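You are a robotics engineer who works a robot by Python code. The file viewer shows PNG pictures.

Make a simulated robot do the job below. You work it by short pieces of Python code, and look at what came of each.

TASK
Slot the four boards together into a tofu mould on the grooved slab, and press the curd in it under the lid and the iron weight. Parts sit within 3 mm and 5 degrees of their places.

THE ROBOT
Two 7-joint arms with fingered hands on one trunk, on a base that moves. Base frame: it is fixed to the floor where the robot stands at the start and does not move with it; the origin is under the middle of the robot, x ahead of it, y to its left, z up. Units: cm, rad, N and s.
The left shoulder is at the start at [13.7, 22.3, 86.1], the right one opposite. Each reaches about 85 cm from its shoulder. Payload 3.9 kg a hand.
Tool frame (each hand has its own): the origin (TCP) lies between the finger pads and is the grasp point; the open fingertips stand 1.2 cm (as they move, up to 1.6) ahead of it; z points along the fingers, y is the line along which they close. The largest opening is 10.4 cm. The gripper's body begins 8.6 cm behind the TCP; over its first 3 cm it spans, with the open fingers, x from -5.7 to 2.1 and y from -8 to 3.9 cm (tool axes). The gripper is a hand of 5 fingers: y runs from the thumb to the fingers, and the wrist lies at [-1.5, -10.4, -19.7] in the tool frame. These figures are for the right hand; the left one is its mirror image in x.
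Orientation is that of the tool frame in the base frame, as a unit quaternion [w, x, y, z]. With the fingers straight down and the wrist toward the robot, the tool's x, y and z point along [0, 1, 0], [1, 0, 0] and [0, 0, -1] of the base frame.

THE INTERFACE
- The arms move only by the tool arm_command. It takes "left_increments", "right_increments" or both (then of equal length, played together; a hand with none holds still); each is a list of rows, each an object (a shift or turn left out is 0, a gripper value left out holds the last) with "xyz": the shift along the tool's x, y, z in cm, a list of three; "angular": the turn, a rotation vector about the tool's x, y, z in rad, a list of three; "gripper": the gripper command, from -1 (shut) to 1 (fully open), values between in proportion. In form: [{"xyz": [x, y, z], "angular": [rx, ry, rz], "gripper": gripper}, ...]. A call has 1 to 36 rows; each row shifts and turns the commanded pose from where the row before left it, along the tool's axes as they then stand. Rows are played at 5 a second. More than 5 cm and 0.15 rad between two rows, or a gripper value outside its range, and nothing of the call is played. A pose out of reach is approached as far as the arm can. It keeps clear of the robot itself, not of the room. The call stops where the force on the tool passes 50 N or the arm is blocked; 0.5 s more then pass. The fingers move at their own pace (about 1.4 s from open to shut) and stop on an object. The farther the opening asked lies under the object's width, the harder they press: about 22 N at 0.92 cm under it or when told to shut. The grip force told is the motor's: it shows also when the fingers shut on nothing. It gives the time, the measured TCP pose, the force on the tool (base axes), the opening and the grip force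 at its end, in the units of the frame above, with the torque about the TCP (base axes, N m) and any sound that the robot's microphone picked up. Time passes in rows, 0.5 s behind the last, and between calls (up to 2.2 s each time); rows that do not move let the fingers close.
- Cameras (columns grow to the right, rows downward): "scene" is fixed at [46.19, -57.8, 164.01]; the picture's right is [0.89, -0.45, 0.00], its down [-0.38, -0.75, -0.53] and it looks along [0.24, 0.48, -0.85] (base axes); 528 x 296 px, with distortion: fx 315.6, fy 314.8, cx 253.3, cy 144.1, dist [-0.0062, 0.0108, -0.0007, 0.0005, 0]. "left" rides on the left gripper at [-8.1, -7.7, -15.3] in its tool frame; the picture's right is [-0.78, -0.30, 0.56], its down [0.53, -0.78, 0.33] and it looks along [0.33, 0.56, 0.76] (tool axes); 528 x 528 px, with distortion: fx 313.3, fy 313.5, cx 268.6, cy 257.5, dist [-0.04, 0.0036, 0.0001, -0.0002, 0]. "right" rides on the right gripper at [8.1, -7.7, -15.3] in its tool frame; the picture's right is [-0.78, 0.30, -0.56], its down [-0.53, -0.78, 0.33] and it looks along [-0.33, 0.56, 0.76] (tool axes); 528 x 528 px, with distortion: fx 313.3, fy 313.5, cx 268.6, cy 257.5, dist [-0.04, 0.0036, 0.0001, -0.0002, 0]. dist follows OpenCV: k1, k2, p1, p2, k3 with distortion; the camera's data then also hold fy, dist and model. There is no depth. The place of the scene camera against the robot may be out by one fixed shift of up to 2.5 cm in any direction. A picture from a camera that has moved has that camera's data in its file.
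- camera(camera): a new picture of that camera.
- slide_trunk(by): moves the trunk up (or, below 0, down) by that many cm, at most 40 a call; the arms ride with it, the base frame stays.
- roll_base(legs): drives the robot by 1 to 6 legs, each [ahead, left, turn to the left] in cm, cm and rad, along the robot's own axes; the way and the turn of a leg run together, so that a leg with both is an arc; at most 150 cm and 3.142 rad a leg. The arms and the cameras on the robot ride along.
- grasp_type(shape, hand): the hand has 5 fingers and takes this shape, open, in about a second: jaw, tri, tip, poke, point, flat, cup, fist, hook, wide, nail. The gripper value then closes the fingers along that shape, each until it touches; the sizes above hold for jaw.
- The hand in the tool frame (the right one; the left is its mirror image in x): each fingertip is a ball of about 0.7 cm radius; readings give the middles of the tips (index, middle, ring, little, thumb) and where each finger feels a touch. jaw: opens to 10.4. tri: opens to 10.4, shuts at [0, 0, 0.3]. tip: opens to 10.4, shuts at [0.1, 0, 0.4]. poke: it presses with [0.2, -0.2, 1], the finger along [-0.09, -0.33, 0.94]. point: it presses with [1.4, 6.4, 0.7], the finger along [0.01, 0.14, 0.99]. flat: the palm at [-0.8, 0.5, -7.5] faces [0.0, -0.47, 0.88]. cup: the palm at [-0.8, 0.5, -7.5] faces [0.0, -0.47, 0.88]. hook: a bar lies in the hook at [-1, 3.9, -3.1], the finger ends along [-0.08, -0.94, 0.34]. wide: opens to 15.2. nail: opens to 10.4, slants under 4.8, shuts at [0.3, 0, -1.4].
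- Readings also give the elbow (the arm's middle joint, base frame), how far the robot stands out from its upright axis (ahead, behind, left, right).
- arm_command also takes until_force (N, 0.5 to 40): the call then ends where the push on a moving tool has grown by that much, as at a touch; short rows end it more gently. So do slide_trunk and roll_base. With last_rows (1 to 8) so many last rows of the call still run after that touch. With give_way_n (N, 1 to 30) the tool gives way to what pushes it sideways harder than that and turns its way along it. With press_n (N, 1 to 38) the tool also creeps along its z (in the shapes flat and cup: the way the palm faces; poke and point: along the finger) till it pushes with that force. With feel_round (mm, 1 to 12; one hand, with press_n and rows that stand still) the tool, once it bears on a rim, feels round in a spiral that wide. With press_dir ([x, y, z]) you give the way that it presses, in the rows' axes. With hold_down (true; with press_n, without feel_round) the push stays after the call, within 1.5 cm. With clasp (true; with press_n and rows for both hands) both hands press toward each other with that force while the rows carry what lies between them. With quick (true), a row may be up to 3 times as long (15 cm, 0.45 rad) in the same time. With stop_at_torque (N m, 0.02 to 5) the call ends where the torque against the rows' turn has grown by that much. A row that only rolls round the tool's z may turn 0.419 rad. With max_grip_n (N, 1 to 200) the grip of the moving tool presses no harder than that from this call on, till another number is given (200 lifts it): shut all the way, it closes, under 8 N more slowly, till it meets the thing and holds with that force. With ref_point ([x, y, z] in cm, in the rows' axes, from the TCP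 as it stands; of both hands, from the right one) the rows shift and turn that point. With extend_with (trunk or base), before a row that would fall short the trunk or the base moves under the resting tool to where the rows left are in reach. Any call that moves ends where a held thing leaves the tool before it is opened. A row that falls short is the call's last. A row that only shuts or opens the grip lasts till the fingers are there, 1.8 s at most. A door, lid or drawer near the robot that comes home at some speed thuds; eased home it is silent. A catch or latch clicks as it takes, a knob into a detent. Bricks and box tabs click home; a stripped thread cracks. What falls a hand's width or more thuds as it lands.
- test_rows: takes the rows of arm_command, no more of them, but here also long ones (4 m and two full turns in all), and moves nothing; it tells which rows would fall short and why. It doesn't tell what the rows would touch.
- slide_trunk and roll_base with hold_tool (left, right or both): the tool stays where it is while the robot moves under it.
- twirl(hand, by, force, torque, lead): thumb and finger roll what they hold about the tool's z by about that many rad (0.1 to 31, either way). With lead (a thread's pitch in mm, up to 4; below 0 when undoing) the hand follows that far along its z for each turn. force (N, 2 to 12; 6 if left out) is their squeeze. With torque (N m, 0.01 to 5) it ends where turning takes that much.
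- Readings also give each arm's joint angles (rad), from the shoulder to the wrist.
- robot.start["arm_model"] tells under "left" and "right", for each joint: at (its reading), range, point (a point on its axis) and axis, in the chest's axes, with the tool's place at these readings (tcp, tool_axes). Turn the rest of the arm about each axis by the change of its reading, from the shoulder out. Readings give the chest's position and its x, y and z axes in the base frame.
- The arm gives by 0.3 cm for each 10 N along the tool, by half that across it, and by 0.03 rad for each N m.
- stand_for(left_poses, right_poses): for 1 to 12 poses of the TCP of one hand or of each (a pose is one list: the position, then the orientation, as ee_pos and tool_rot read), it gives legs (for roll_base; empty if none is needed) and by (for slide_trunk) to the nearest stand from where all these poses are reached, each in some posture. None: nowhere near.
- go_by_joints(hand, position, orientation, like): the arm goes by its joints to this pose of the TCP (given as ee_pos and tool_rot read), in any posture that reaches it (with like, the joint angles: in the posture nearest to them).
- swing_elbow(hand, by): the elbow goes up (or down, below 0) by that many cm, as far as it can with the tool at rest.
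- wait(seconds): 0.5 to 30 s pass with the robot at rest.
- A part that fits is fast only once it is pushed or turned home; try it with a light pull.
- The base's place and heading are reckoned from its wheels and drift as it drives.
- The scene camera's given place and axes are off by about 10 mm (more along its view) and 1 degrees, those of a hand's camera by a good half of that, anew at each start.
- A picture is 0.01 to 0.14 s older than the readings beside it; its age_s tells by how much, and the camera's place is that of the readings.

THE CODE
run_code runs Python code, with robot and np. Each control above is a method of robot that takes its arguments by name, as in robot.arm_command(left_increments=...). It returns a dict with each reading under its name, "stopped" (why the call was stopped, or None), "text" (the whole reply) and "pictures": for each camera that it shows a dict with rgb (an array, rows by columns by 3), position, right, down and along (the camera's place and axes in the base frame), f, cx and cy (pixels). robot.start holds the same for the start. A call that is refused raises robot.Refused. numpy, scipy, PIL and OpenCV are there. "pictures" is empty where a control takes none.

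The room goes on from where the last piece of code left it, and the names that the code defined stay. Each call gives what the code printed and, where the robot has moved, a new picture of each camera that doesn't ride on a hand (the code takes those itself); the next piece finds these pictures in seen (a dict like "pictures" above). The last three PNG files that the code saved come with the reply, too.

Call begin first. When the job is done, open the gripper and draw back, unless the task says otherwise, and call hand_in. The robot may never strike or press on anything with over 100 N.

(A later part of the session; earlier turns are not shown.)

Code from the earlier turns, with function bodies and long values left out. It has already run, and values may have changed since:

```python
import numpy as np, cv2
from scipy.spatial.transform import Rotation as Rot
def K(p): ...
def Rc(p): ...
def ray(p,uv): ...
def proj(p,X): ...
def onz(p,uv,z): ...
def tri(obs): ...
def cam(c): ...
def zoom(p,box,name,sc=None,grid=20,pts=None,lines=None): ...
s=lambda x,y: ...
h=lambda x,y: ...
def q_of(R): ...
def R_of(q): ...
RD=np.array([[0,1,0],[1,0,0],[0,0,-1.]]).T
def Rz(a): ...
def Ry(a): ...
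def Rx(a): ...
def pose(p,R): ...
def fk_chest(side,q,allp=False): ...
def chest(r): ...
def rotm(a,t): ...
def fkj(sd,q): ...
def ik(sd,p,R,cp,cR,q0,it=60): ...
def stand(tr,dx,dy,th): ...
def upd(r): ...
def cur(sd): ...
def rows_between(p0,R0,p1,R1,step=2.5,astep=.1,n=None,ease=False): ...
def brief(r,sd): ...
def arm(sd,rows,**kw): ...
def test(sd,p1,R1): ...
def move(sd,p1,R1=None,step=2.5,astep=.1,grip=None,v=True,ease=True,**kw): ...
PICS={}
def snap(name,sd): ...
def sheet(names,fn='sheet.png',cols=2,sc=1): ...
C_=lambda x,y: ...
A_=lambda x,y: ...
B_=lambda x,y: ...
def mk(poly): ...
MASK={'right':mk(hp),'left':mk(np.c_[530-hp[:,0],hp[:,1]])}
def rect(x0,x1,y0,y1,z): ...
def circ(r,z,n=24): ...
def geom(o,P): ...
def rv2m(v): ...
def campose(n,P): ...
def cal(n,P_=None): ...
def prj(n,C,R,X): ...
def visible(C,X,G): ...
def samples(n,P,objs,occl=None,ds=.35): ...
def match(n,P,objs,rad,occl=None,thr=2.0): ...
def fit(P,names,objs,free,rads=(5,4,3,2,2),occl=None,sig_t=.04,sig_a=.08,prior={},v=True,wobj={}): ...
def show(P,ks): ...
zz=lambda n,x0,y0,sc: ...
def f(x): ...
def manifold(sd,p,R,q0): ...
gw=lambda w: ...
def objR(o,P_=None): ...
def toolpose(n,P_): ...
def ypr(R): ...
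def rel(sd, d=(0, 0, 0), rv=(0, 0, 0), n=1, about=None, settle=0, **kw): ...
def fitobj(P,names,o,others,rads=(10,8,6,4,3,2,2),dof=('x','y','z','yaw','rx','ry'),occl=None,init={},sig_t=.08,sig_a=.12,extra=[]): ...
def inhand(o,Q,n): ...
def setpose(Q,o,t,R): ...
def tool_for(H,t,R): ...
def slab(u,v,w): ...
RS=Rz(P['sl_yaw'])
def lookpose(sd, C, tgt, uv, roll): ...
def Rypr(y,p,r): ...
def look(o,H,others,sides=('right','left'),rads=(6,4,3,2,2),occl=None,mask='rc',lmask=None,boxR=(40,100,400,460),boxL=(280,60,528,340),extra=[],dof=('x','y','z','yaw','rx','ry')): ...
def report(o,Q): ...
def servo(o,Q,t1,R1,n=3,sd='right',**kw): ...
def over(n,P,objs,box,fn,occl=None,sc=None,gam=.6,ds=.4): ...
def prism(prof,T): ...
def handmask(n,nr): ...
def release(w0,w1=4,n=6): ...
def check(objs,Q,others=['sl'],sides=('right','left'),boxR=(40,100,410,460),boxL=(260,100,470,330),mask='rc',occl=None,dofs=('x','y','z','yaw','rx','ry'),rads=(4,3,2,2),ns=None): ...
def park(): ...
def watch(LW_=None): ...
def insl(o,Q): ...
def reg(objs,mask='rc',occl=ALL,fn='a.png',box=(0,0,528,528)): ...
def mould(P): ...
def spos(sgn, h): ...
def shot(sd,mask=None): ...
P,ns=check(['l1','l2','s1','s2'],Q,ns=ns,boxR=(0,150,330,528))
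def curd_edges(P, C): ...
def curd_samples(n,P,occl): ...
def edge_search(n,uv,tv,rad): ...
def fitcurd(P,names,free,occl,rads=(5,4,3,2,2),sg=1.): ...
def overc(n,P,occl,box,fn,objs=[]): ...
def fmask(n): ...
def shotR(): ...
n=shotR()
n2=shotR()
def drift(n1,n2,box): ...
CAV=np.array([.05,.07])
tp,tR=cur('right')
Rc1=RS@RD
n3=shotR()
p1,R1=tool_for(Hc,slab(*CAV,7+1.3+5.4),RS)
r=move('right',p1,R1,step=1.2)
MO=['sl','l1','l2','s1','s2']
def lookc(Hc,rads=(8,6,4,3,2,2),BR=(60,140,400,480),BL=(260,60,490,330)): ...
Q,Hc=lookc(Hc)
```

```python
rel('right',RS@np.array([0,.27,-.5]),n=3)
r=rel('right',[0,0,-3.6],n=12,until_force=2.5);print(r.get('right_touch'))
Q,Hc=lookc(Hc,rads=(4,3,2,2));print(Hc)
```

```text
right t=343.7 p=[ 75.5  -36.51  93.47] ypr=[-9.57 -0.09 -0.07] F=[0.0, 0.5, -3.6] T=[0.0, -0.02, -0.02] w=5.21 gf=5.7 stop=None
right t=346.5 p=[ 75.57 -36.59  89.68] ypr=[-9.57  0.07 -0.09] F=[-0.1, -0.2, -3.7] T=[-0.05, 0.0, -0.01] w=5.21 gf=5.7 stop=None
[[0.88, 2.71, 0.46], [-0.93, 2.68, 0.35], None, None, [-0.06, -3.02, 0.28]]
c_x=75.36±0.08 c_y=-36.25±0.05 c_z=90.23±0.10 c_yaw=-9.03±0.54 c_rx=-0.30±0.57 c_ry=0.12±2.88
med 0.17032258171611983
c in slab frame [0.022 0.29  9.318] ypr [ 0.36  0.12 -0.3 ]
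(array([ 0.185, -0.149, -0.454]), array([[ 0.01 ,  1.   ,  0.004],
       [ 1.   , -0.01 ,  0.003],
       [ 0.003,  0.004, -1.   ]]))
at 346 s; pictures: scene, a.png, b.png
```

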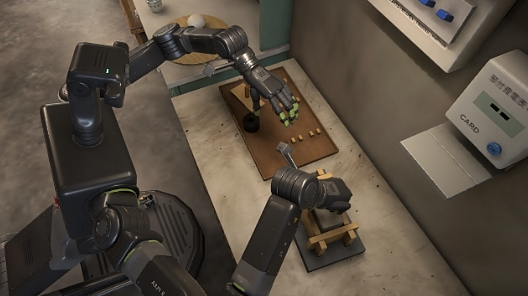

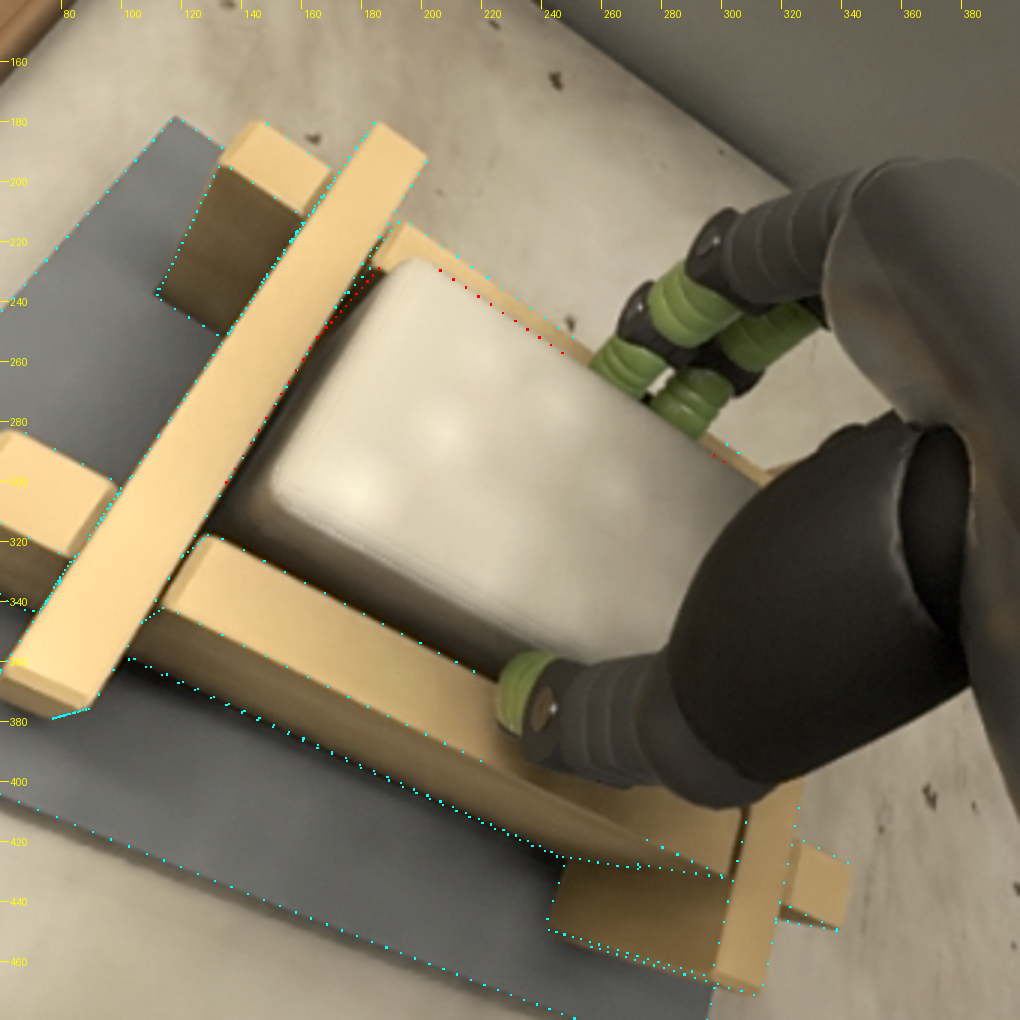

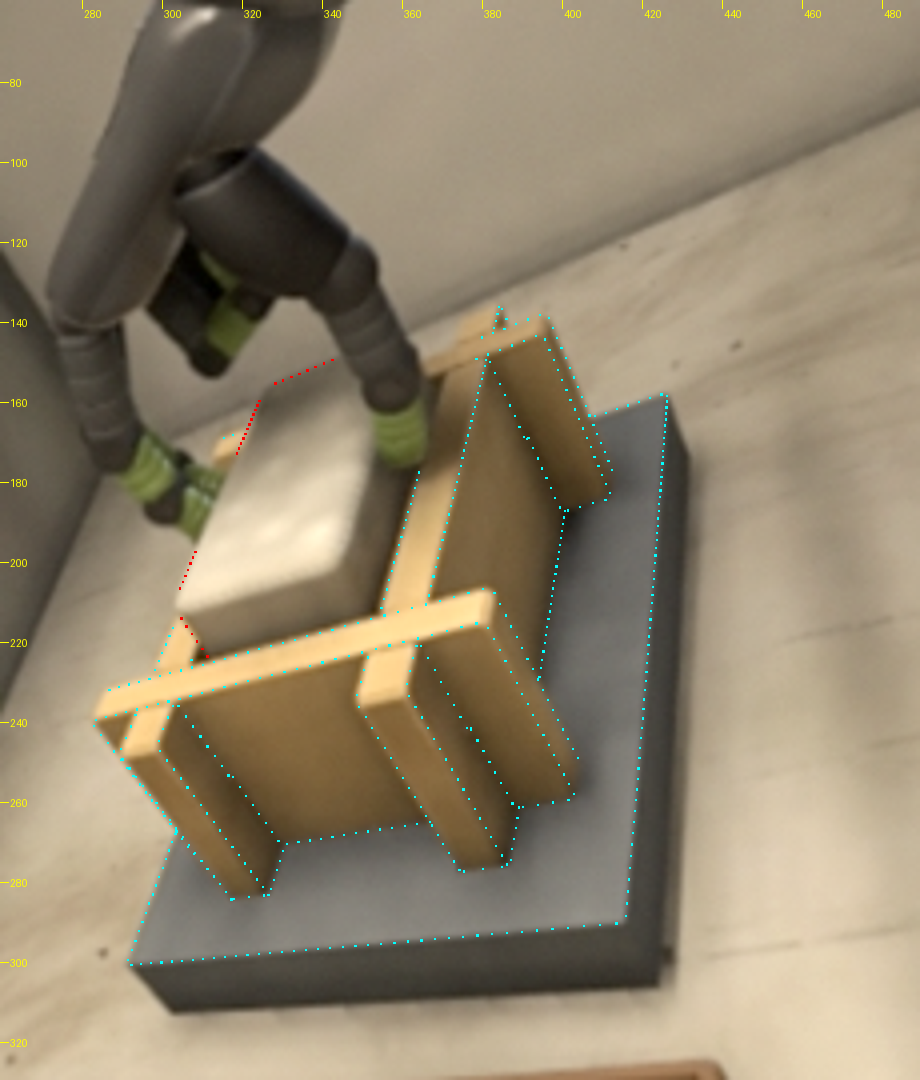

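```python
r=rel('right',[0,0,-1.0],n=10,until_force=2);print(r.get('right_touch'))
if r['stopped']: rel('right',[0,0,.1])
r=arm('right',[{'gripper':gw(6.8)},{},{},{}]);print(r['text'])
rel('right',[0,0,5],n=5)
move('right',[72,-43,96],Rz(15)@RD)
nr=shotR();nl=shot('left')
zoom(PICS[nr],(0,80,330,450),'a.png');zoom(PICS[nl],(260,60,490,330),'b.png')
```

```text
right t=348.7 p=[ 75.43 -36.58  89.15] ypr=[-9.57 -0.09 -0.07] F=[-0.1, 0.8, -3.0] T=[-0.03, -0.03, 0.01] w=5.21 gf=6.5 stop=stopped in row 9 (right hand): the force on the tool changed by as much as was asked; the commanded pose now lies on the row's line, as far along as the tool got
[[0.9, 2.82, 0.5], [-0.88, 2.68, 0.38], None, None, [-0.04, -2.93, 0.3]]
right t=349.4 p=[ 75.6  -36.64  89.4 ] ypr=[-9.57 -0.09 -0.07] F=[-0.3, 0.2, -3.6] T=[-0.05, 0.02, 0.0] w=5.21 gf=6.1 stop=None
time: 351.0
left_ee_pos: [74.86, -11.11, 95.99]
left_tool_rot: [0.21, 0.965, 0.159, -0.005]
left_force: [-0.3, 0.1, 0.3]
left_mean force: [-0.08, -0.08, 0.17]
left_ft_torque: [0.01, 0.01, -0.02]
left_grip_width: 10.37
left_grip_force: 0.0
left_shape: jaw
left_fingertips: [[-0.7, 5.81, 0.34], [1.13, 5.92, 0.33], [2.71, 5.92, 0.07], [4.29, 5.74, -1.91], [0.01, -5.86, 0.22]]
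left_joint angles: [1.995, 0.276, -1.122, 1.503, 1.663, -0.976, 0.037]
left_elbow: [61.3, 31.65, 96.23]
right_ee_pos: [75.6, -36.6, 89.36]
right_tool_rot: [0.001, 0.764, 0.646, 0.0]
right_force: [-0.2, -0.5, -0.1]
right_mean force: [0.22, 0.04, -0.8]
right_ft_torque: [-0.01, 0.0, -0.04]
right_grip_width: 7.01
right_grip_force: 0.1
right_shape: tri
right_fingertips: [[0.83, 4.13, 0.39], [-0.88, 4.07, 0.44], [-2.54, -0.88, -5.6], [-3.81, -0.82, -6.18], [0.0, -4.27, 0.28]]
right_joint angles: [2.512, 1.246, -1.758, 1.819, 1.407, -1.401, 0.731]
right_elbow: [39.82, -50.63, 99.14]
right joints allow a turn about the tool's z of: [2.269, -2.094]
trunk travel left (down, up): [-7.5, 31.7]
robot x, y, heading: [18.49, 1.91, 0.005]
stands out: [63.8, 45.2, 36.8, 59.7]
chest position: [25.92, 1.93, 94.25]
chest axes: [[0.937, -0.0002, -0.3493], [0.0008, 1.0, 0.0018], [0.3493, -0.002, 0.937]]
right t=352.4 p=[ 75.62 -36.46  94.31] ypr=[-9.49  0.07 -0.09] F=[-0.5, 0.1, 0.5] T=[-0.01, 0.03, -0.03] w=7.01 gf=0.0 stop=None
right t=354.5 p=[ 71.82 -43.11  95.95] ypr=[15.11  0.07  0.09] F=[-0.1, 0.1, -0.3] T=[0.02, -0.02, 0.0] w=7.01 gf=0.0 stop=None err [0.18 0.11 0.05]
at 355 s; pictures: scene, a.png, b.png
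```

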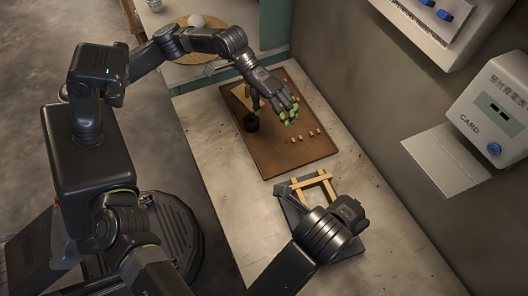

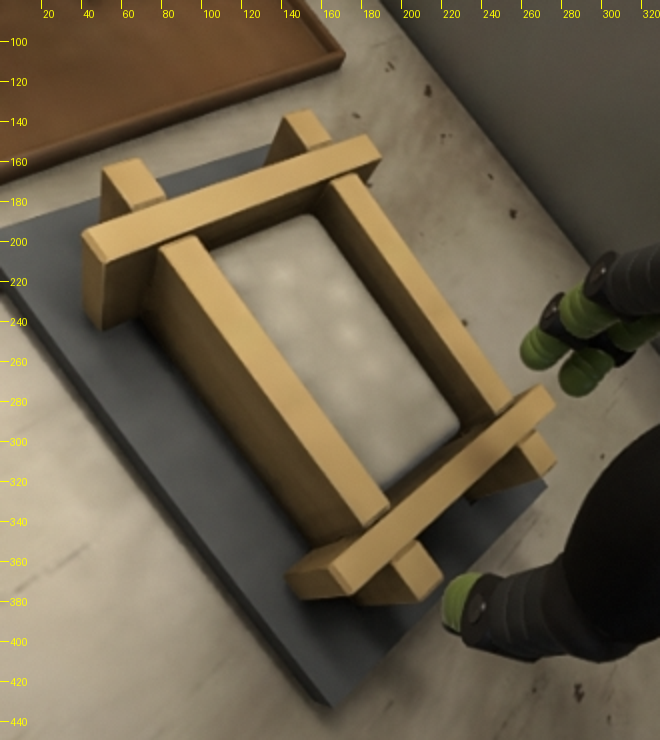

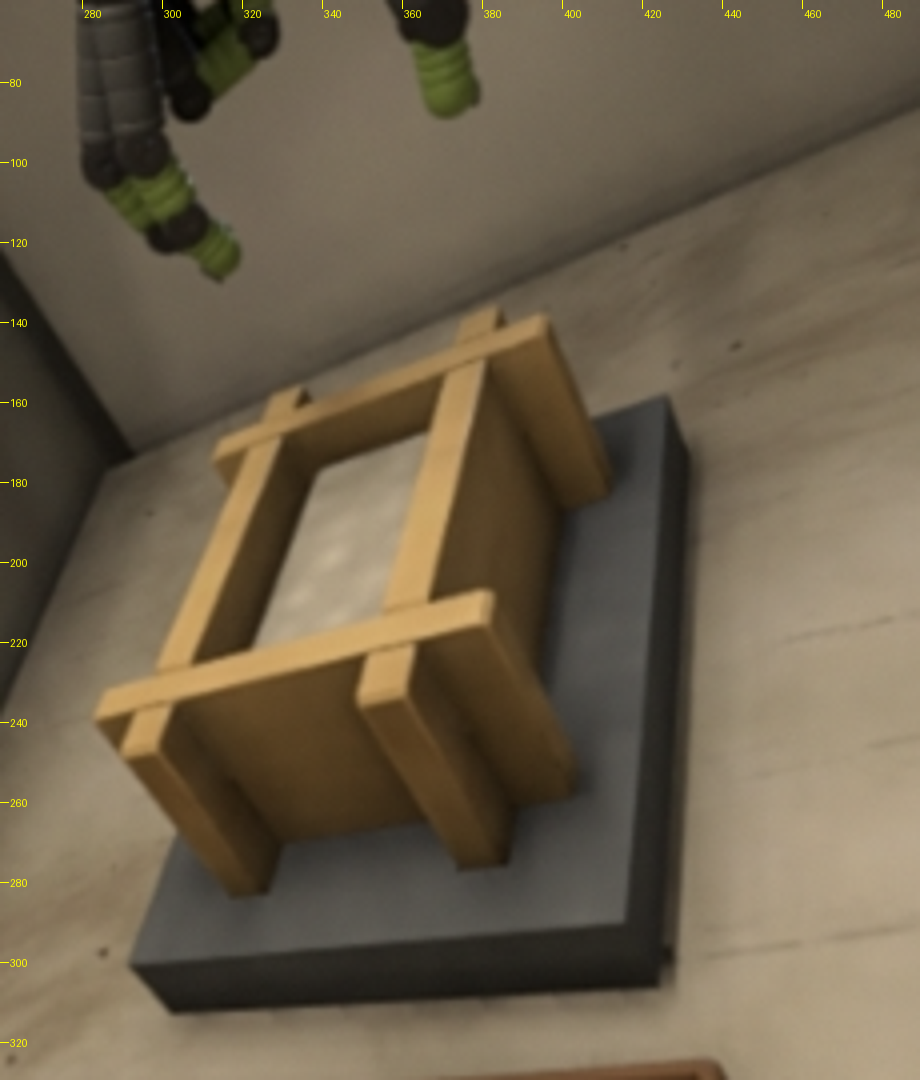

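```python
PICS[nl]['mask']=np.maximum(MASK['left'],handmask(nl,nr))
move('right',[83,-42,95],Rz(5)@Ry(12)@RD);nr2=shotR()
move('right',[76,-30,96],Rz(50)@RD) if False else None
Q=dict(P);setpose(Q,'c',slab(*CAV,5.4),RS)
Q=fit(Q,[nr,nl,nr2],MO,[o+'_'+k for o in MO[1:] for k in('x','y','dz','yaw','rx','ry')],rads=(3,2,2),occl=MO+['c'],sig_t=.08,sig_a=.12,v=False)
for o in MO[1:]: report(o,Q)
Q=fitcurd(Q,[nr,nl,nr2],['c_x','c_y','c_z','c_yaw','c_rx','c_ry'],MO,rads=(5,4,3,2,2),sg=.5);report('c',Q)
overc(nr,Q,MO+['c'],(30,120,290,400),'a.png',MO);overc(nr2,Q,MO+['c'],(0,200,330,528),'b.png',MO)
```

```text
right t=356.5 p=[ 82.97 -41.93  95.09] ypr=[ 5.14 11.86  0.04] F=[0.1, -0.3, 0.4] T=[0.03, -0.02, 0.0] w=7.01 gf=0.0 stop=None err [ 0.03 -0.07 -0.09]
l1 in slab frame [ 4.026  0.099 -0.718] ypr [ 0.05 -0.45  0.14]
l2 in slab frame [-3.853  0.002 -0.723] ypr [-0.05  0.07 -0.07]
s1 in slab frame [ 0.097 -7.213  0.062] ypr [90.47  0.01 -0.03]
s2 in slab frame [0.073 7.319 0.079] ypr [90.46  0.04  0.11]
c_x=75.20±0.02 c_y=-36.38±0.02 c_z=86.38±0.02 c_yaw=-9.80±0.16 c_rx=0.05±0.36 c_ry=-0.62±0.48
med 0.10340931535536413
c in slab frame [-0.11   0.137  5.467] ypr [-0.41 -0.62  0.05]
at 357 s; pictures: scene, a.png, b.png
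```

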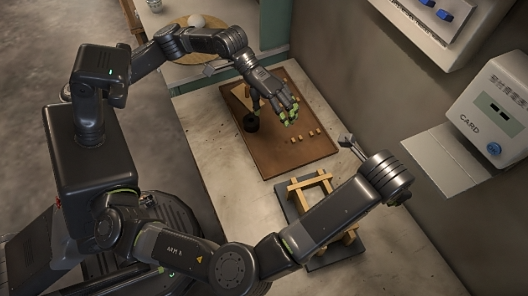

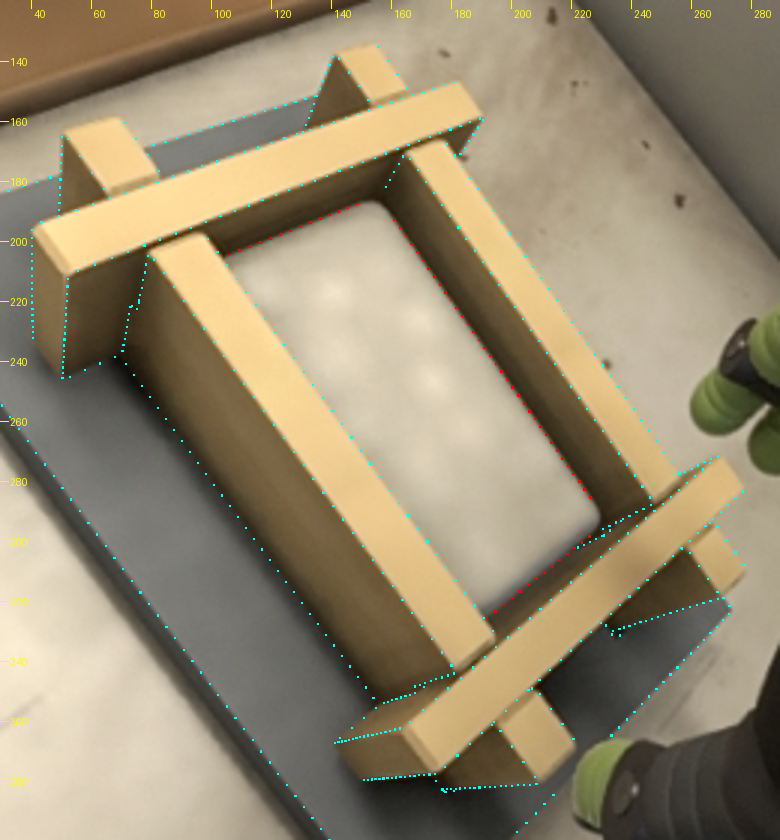

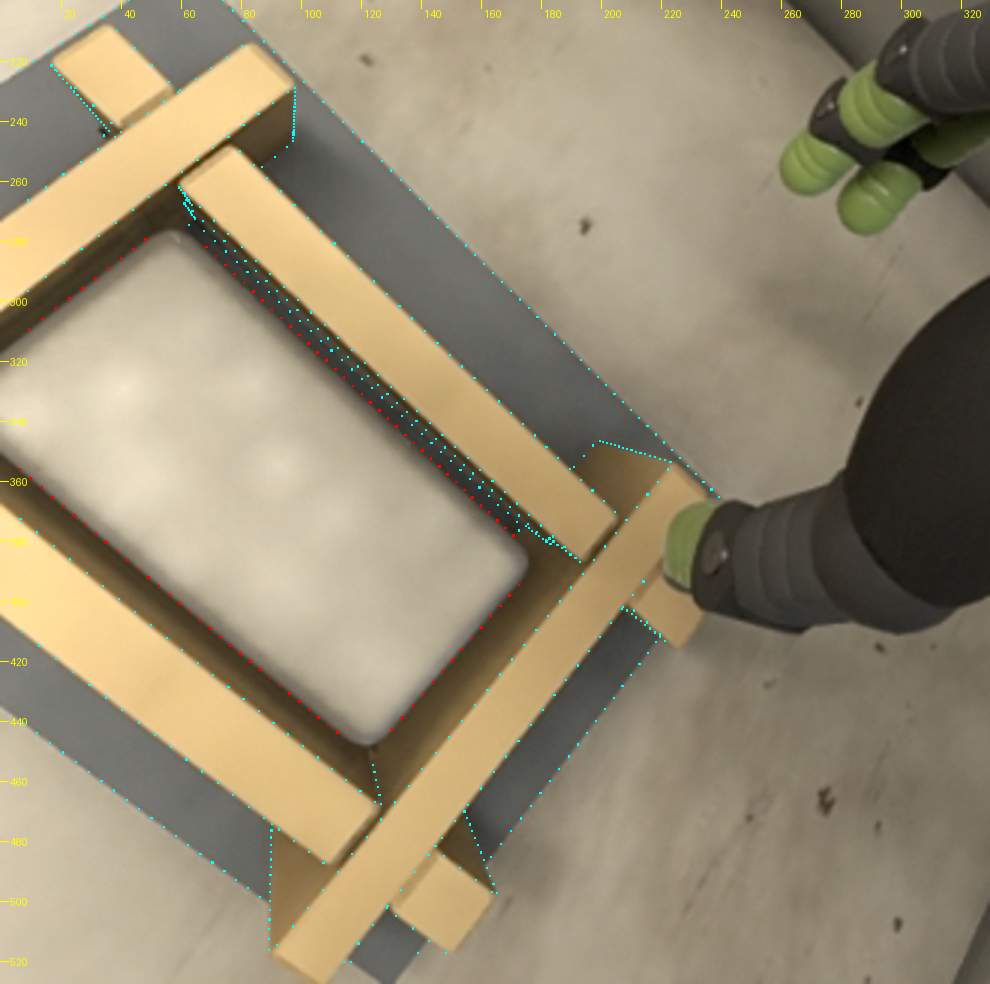

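```python
P=Q
move('right',[74,-38,96],Rz(5)@RD,v=False)
park()
Rg=Rz(P['lid_yaw'])@RD
pg=np.array([P['lid_x'],P['lid_y'],83.7])
print(test('right',pg+[0,0,5],Rg))
move('right',[76,-10,93],Rg,step=3,grip=gw(3.6),v=False)
r=move('right',pg+[0,0,4.5],Rg);print(r['right_joint angles'],r['right_elbow'])
ALL=['sl','l1','l2','s1','s2','lid','c','w']
n=shotR();Q=fit(P,[n],['lid','w'],[],rads=(4,3,2),occl=ALL,sig_t=.1,sig_a=.15,v=False);tp,tR=toolpose(n,Q);print(tp,ypr(tR))
over(n,Q,['lid','w'],(60,160,400,528),'b.png')
r=rel('right',pg-tp,Rot.from_matrix(Rg@tR.T).as_rotvec(degrees=True),n=10,until_force=2.5);print(r['right_fingertips'],r.get('right_touch'),r['right_joint angles'],r['right_elbow'])
n=shotR();Q=fit(P,[n],['lid','w'],[],rads=(4,3,2),occl=ALL,sig_t=.1,sig_a=.15,v=False);tp,tR=toolpose(n,Q);print(tp,ypr(tR),pg)
over(n,Q,['lid','w'],(60,160,400,528),'a.png')
```

```text
left t=363.2 p=[ 58.27  28.13 105.22] ypr=[-35.08   0.26   0.  ] F=[0.5, -0.6, -0.9] T=[0.01, 0.02, 0.01] w=10.37 gf=0.1 stop=None err [-0.27 -0.13 -0.22]
every row is in reach
right fingertips at the last pose, as now bent (base frame): [[82.2, 12.8, 88.2], [82.5, 11.1, 88.2], [78.1, 8.7, 94.1], [78.2, 7.5, 94.7], [74.2, 10.6, 88.2]]
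right t=369.8 p=[78.18 11.48 88.06] ypr=[10.3   0.01 -0.16] F=[-0.5, -0.1, -0.6] T=[-0.01, 0.01, -0.02] w=3.47 gf=0.0 stop=None err [ 0.18 -0.04  0.14]
[2.421, 0.077, -1.723, 1.436, 1.471, -1.286, 1.23] [58.57, -20.78, 108.06]
[78.03  11.631 88.196] [10.34  0.19 -0.06]
right t=372.2 p=[78.62 11.32 83.73] ypr=[ 9.82  0.09 -0.07] F=[0.4, 0.1, 0.3] T=[0.02, 0.0, 0.0] w=3.47 gf=0.1 stop=None
[[0.77, 2.55, 0.44], [-0.92, 2.54, 0.44], [-2.49, -0.71, -5.66], [-3.69, -0.77, -6.19], [-0.04, -2.56, 0.34]] None [2.351, 0.08, -1.766, 1.482, 1.384, -1.243, 1.302] [59.42, -20.94, 105.95]
[78.488 11.507 83.562] [ 9.86  0.14 -0.22] [78.358 11.44  83.7  ]
at 372 s; pictures: scene, b.png, a.png
```

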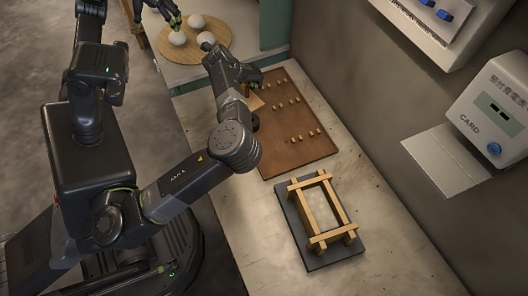

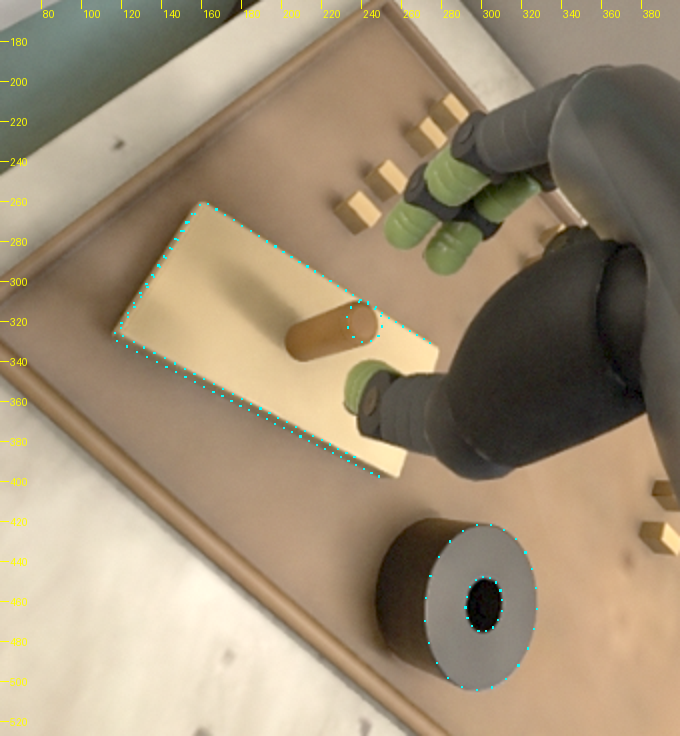

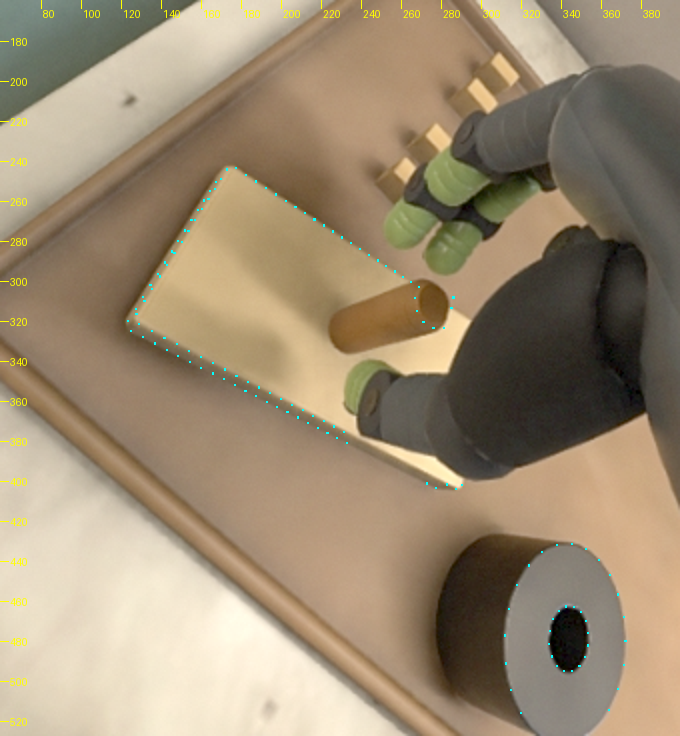

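```python
r=arm('right',[{'gripper':-1}],max_grip_n=7);r=arm('right',[{}]*4);print(brief(r,'right'),r['right_fingertips'],r.get('right_touch'))
r=rel('right',[0,0,2],n=8,settle=4);print(r['right_fingertips'],r.get('right_touch'),r.get('right_mean force'))
_,_,R_,t_=geom('lid',P);H=(tR.T@(t_-tp),tR.T@R_)
n=shotR();tp2,tR2=toolpose(n,P);Q=dict(P);setpose(Q,'lid',tp2+tR2@H[0],tR2@H[1])
Q,fr=fitobj(Q,[n],'lid',['w'],occl=ALL,rads=(10,8,6,4,3,2,2));show(Q,fr);H=inhand('lid',Q,n);print(H)
over(n,Q,['lid','w'],(60,160,400,528),'a.png')
```

```text
right t=374.9 p=[78.6  11.32 83.76] ypr=[ 9.82  0.09 -0.07] F=[-0.3, -0.6, 0.4] T=[-0.02, -0.01, 0.03] w=0.36 gf=7.3 stop=None [[0.88, 0.66, 0.54], [-0.91, 1.09, 0.4], [-2.54, -0.51, -6.49], [-3.6, -0.55, -6.91], [0.04, -1.31, 0.32]] [[0.53, 0.44, 0.48], [-0.69, 0.71, 0.36], None, None, [-0.1, -0.79, 0.32]]
right t=377.7 p=[78.53 11.35 85.7 ] ypr=[ 9.82 -0.07 -0.09] F=[-0.2, 0.0, -0.7] T=[0.05, -0.02, -0.04] w=0.37 gf=7.1 stop=None
[[0.88, 0.66, 0.54], [-0.91, 1.09, 0.4], [-2.49, -0.49, -6.54], [-3.7, -0.44, -7.12], [0.04, -1.31, 0.32]] [[0.5, 0.4, 0.5], [-0.62, 0.7, 0.42], None, None, [-0.11, -0.84, 0.39]] [-0.27, 0.04, -0.51]
lid_x=78.46±0.04 lid_y=11.43±0.07 lid_z=82.00±0.09 lid_yaw=9.67±0.33 lid_rx=0.84±0.89 lid_ry=2.29±0.66
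(array([-0.056,  0.032,  3.663]), array([[-0.005,  1.   , -0.016],
       [ 0.999,  0.005,  0.043],
       [ 0.043, -0.016, -0.999]]))
at 378 s; pictures: scene, a.png
```

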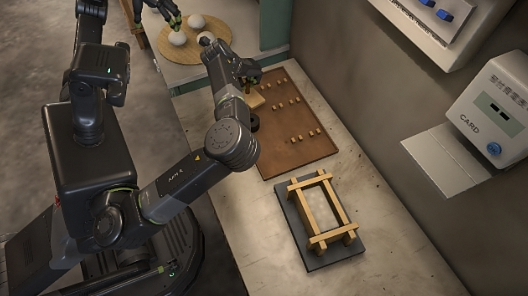

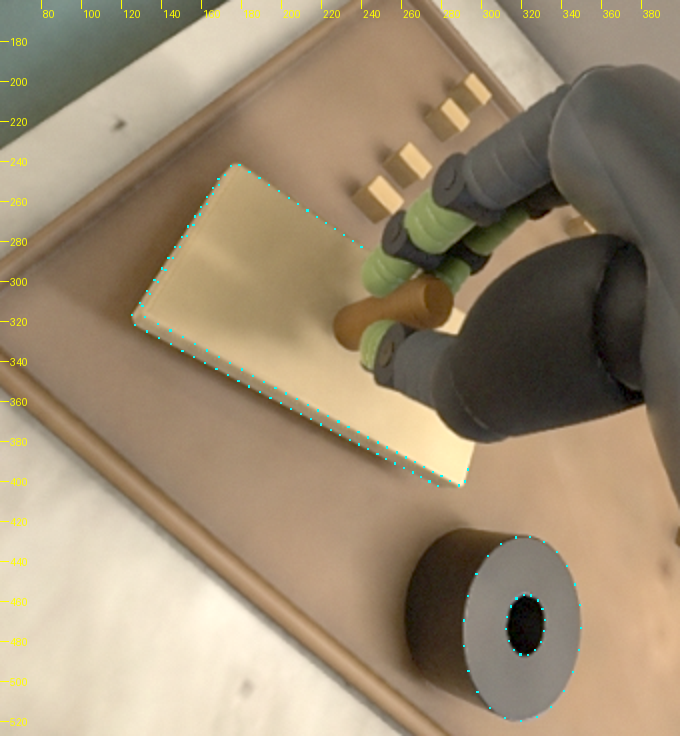

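```python
tp,tR=cur('right')
move('right',[78,10,94.2],tR,step=1.2,v=False)
H=(H[0],np.array([[0,1,0],[1,0,0],[0,0,-1.]]))
p1,R1=tool_for(H,slab(*CAV,7+1.3+1.2),RS);print(p1,test('right',p1,R1))
r=move('right',p1,R1,step=2,astep=.05);print(r.get('right_touch'),r['right_joint angles'])
watch()
def look2(o,H,others,rads=(8,6,4,3,2,2),BR=(60,140,400,480),BL=(260,60,490,330),dof=('x','y','z','yaw','rx','ry'),extra=[]):
    nr=shotR();nl=shot('left');PICS[nl]['mask']=np.maximum(MASK['left'],handmask(nl,nr))
    tp,tR=toolpose(nr,P);Q=dict(P);setpose(Q,o,tp+tR@H[0],tR@H[1])
    Q,fr=fitobj(Q,[nr,nl],o,others,rads=rads,occl=ALL,dof=dof,extra=extra);show(Q,fr);report(o,Q)
    over(nr,Q,[o]+others,BR,'a.png',occl=ALL,gam=.8);over(nl,Q,[o]+others,BL,'b.png',occl=ALL,gam=.8)
    return Q,[nr,nl],inhand(o,Q,nr)
Q,ns,H=look2('lid',H,MO,extra=['lid_T']);print(H)
```

```text
[ 75.327 -36.408  94.073] every row is in reach
right fingertips at the last pose, as now bent (base frame): [[76.1, -35.7, 93.4], [76.2, -37.6, 93.5], [74.4, -38.9, 100.5], [74.2, -40.1, 101.0], [74.0, -36.3, 93.6]]
right t=386.8 p=[ 75.33 -36.36  94.  ] ypr=[-9.33  0.01  0.16] F=[-0.2, 0.7, -0.8] T=[0.01, -0.02, -0.02] w=0.37 gf=6.5 stop=None err [-0.   -0.05  0.07]
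[[0.52, 0.4, 0.52], [-0.59, 0.67, 0.34], None, None, [-0.13, -0.76, 0.26]] [2.581, 1.189, -1.728, 1.731, 1.471, -1.48, 0.682]
left t=391.6 p=[ 75.1  -11.    96.18] ypr=[-69.98 -24.24  -4.94] F=[-0.4, 0.3, 0.5] T=[-0.01, -0.01, -0.02] w=10.37 gf=0.0 stop=None err [-0.1   0.   -0.18]
lid_x=75.34±0.01 lid_y=-36.61±0.04 lid_z=90.20±0.03 lid_yaw=-10.51±0.17 lid_rx=-1.63±0.28 lid_ry=0.55±0.37 lid_T=1.18±0.03
lid in slab frame [ 0.062 -0.074  9.293] ypr [-1.12  0.55 -1.63]
(array([-0.208,  0.063,  3.704]), array([[-0.02 ,  0.999,  0.03 ],
       [ 1.   ,  0.019,  0.01 ],
       [ 0.01 ,  0.03 , -0.999]]))
at 392 s; pictures: scene, a.png, b.png
```

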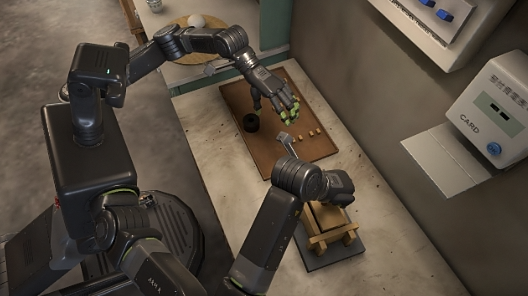

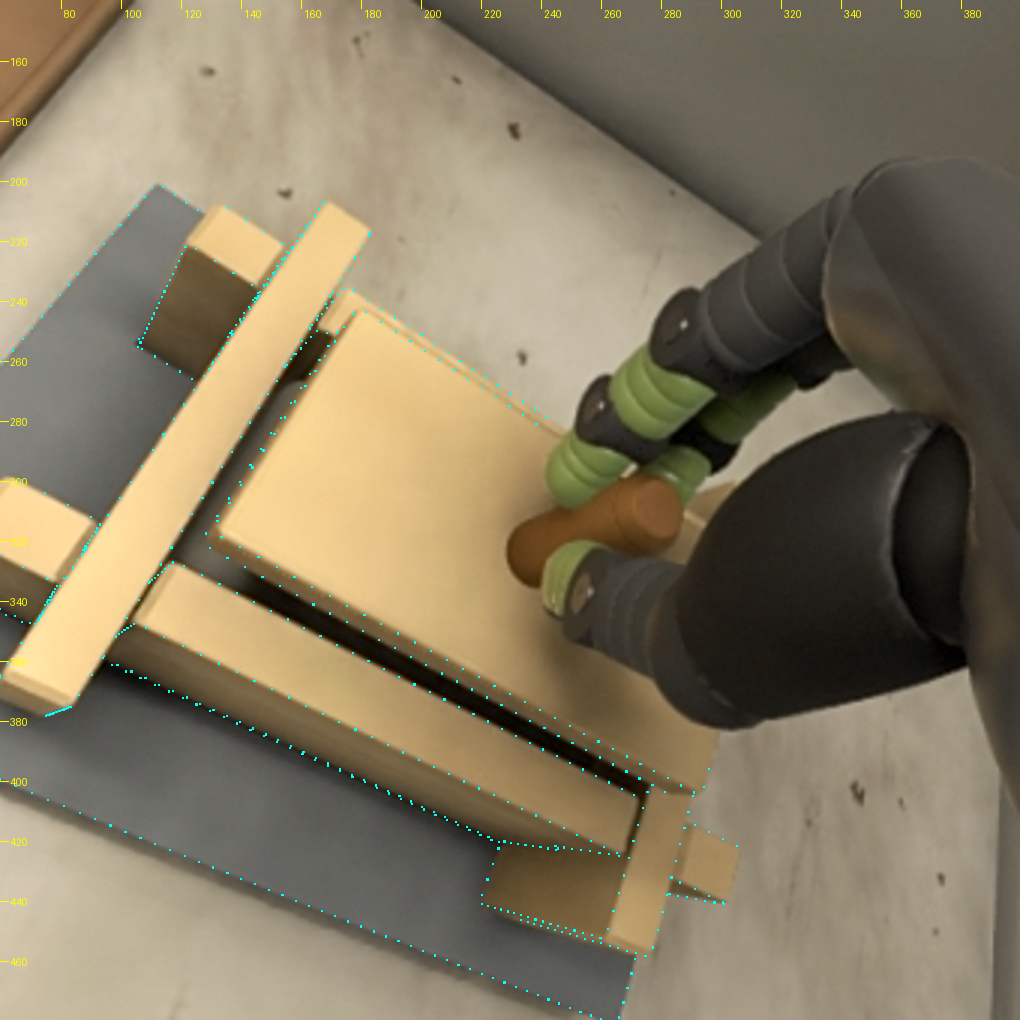

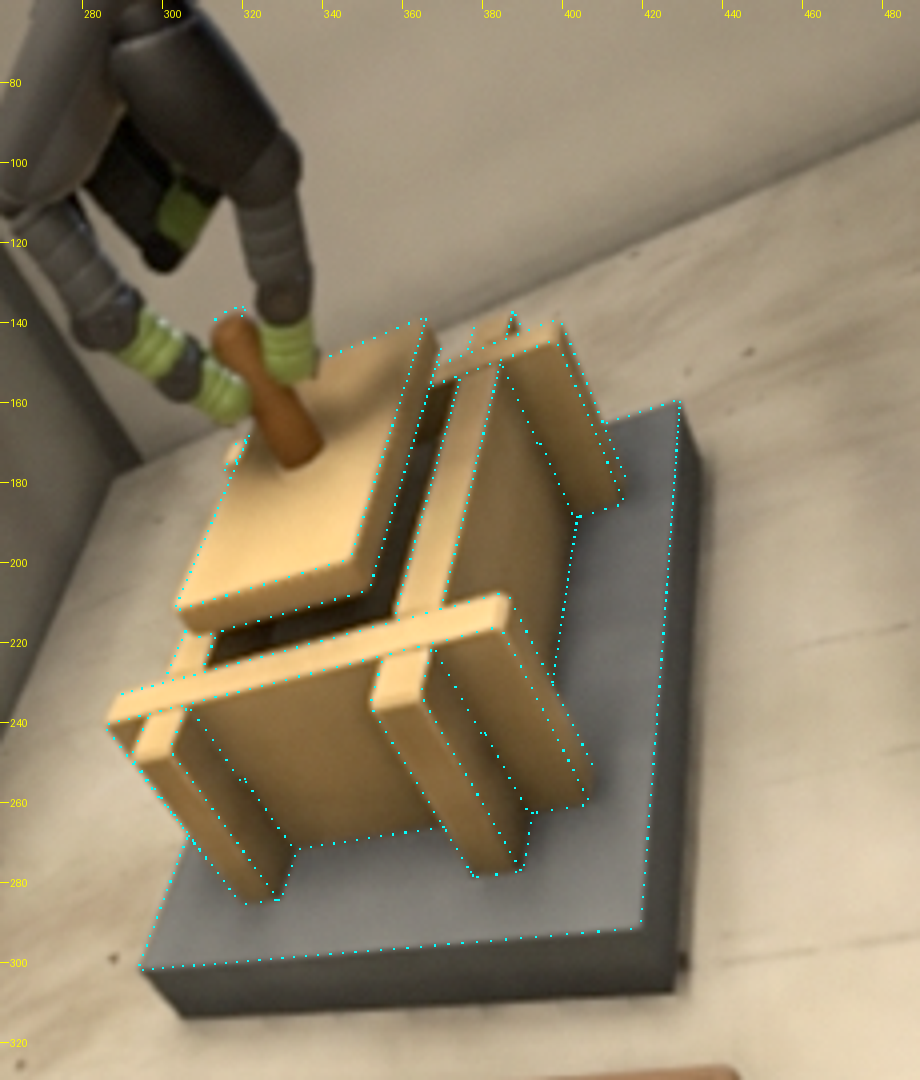

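```python
P['lid_T']=1.2
servo('lid',Q,slab(.04,.06,6.95+1.2+.5),RS@Rz(.15),n=3)
Q,ns,H=look2('lid',H,MO,rads=(4,3,2,2))
t,e=insl('lid',Q)
if abs(t[0]-.05)<.12 and abs(t[1]-.06)<.14 and abs(e[0])<.9:
    r=rel('right',[0,0,-2.4],n=16,until_force=2.5)
    r=upd(robot.wait(seconds=.5));print(r['right_mean force'],r.get('right_touch'))
    Q,ns,H=look2('lid',H,MO,rads=(4,3,2,2))
```

```text
right t=392.8 p=[ 75.29 -36.47  93.17] ypr=[-8.12 -0.61  1.75] F=[0.5, -0.1, -0.8] T=[-0.01, 0.04, 0.02] w=0.56 gf=7.4 stop=None
lid_x=75.27±0.01 lid_y=-36.61±0.04 lid_z=89.51±0.03 lid_yaw=-9.56±0.16 lid_rx=-0.25±0.28 lid_ry=0.14±0.38
lid in slab frame [-0.004 -0.086  8.594] ypr [-0.17  0.14 -0.25]
at 393 s; pictures: scene, a.png, b.png
```

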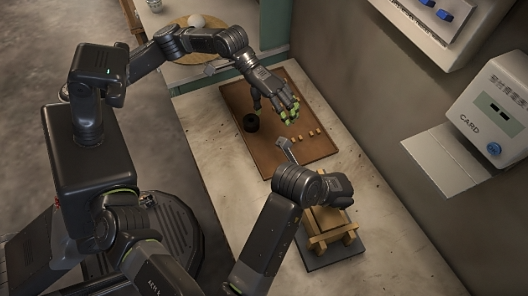

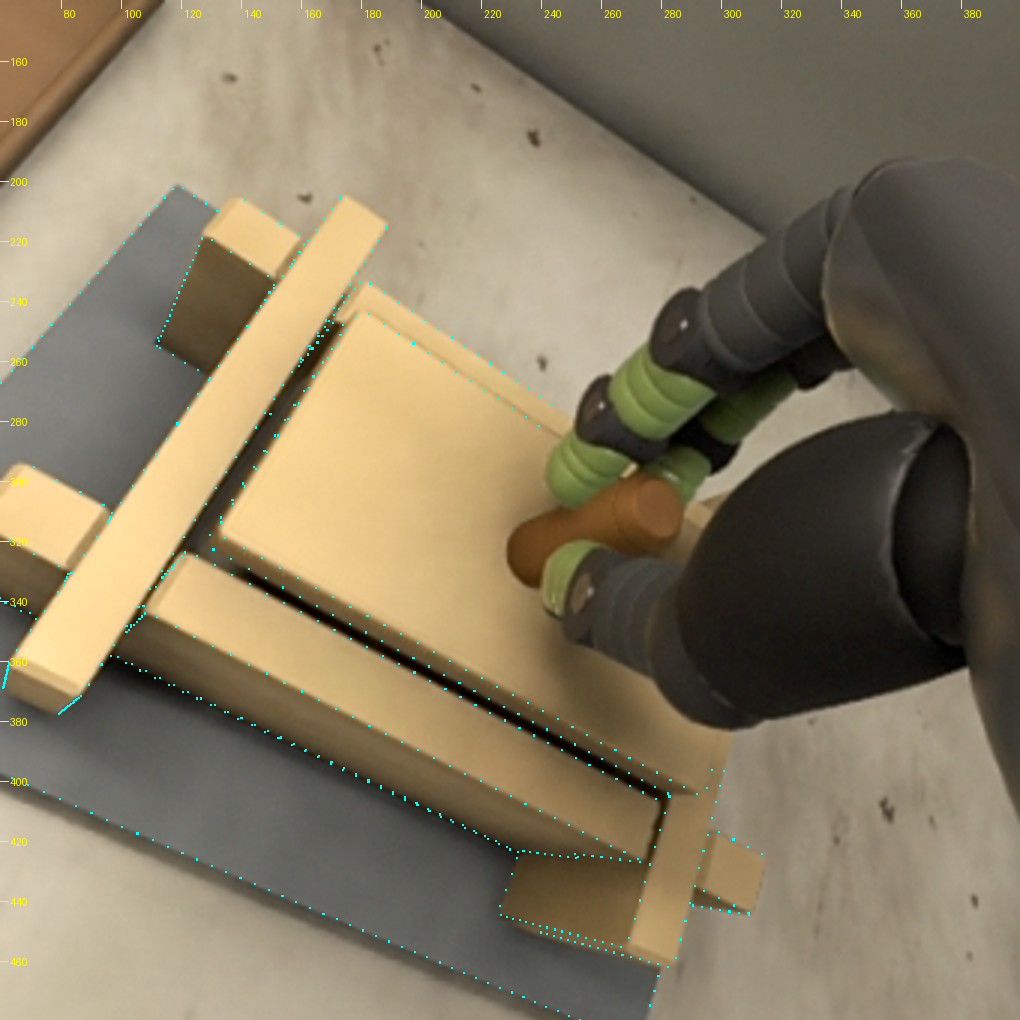

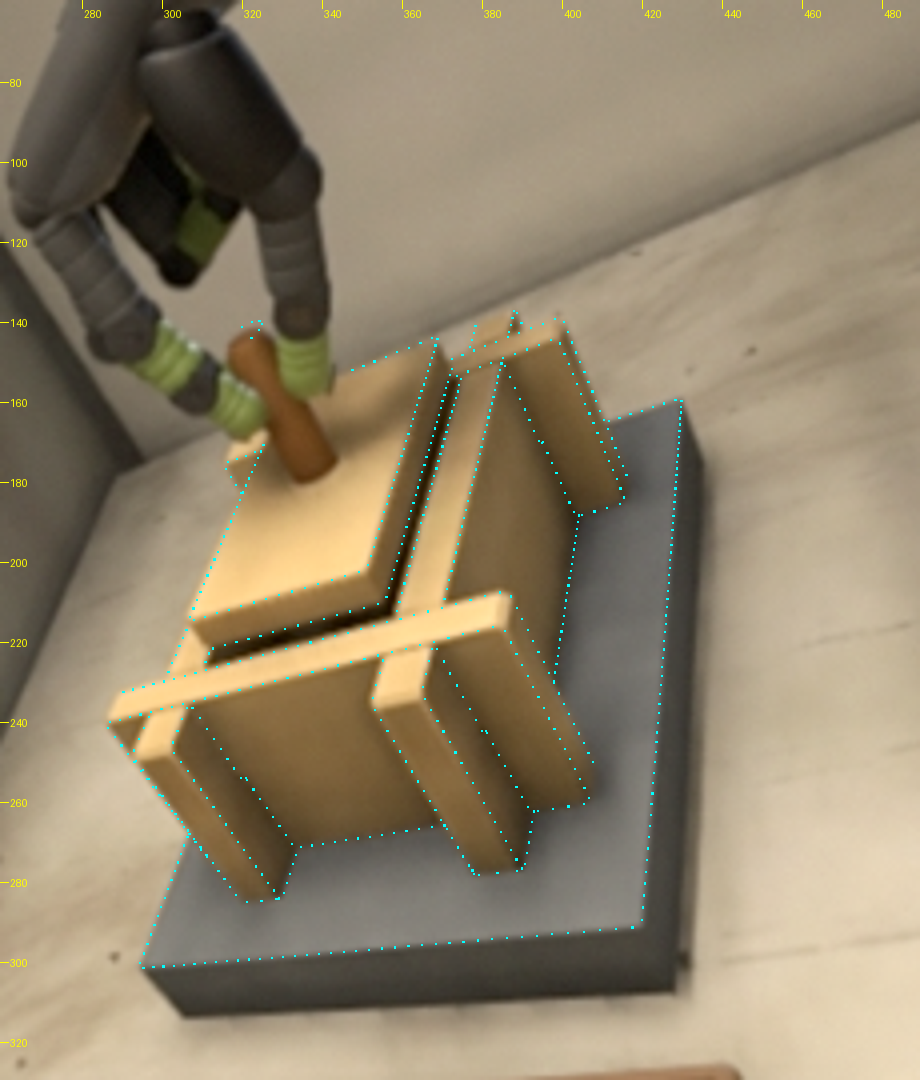

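```python
rel('right',RS@np.array([.02,.14,0]),settle=1)
Q,ns,H=look2('lid',H,MO,rads=(4,3,2,2))
t,e=insl('lid',Q)
if abs(t[0]-.05)<.13 and abs(t[1]-.06)<.15 and abs(e[0])<.9:
    r=rel('right',[0,0,-2.4],n=16,until_force=2.5)
    r=upd(robot.wait(seconds=.5));print(r['right_mean force'],r.get('right_touch'))
    Q,ns,H=look2('lid',H,MO,rads=(4,3,2,2))
```

```text
right t=393.3 p=[ 75.2  -36.31  93.31] ypr=[-8.12 -0.61  1.75] F=[-0.9, -0.4, -0.9] T=[0.03, -0.02, 0.03] w=0.56 gf=7.2 stop=None
lid_x=75.37±0.01 lid_y=-36.48±0.04 lid_z=89.54±0.03 lid_yaw=-9.54±0.16 lid_rx=-0.29±0.28 lid_ry=0.06±0.37
lid in slab frame [0.075 0.061 8.633] ypr [-0.15  0.06 -0.29]
right t=396.8 p=[ 75.26 -36.36  91.33] ypr=[-8.12 -0.61  1.75] F=[0.1, 0.4, 0.1] T=[-0.05, 0.01, 0.02] w=0.58 gf=7.1 stop=stopped in row 15 (right hand): the force on the tool changed by as much as was asked; the commanded pose now lies on the row's line, as far along as the tool got
[-0.54, 0.2, 0.63] [[0.49, 0.42, 0.4], [-0.69, 0.71, 0.44], None, None, [-0.19, -0.78, 0.29]]
lid_x=75.48±0.02 lid_y=-36.54±0.02 lid_z=87.52±0.05 lid_yaw=-8.37±0.30 lid_rx=-0.99±0.86 lid_ry=-1.06±0.80
lid in slab frame [0.189 0.018 6.611] ypr [ 1.02 -1.06 -0.99]
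at 397 s; pictures: scene, a.png, b.png
```

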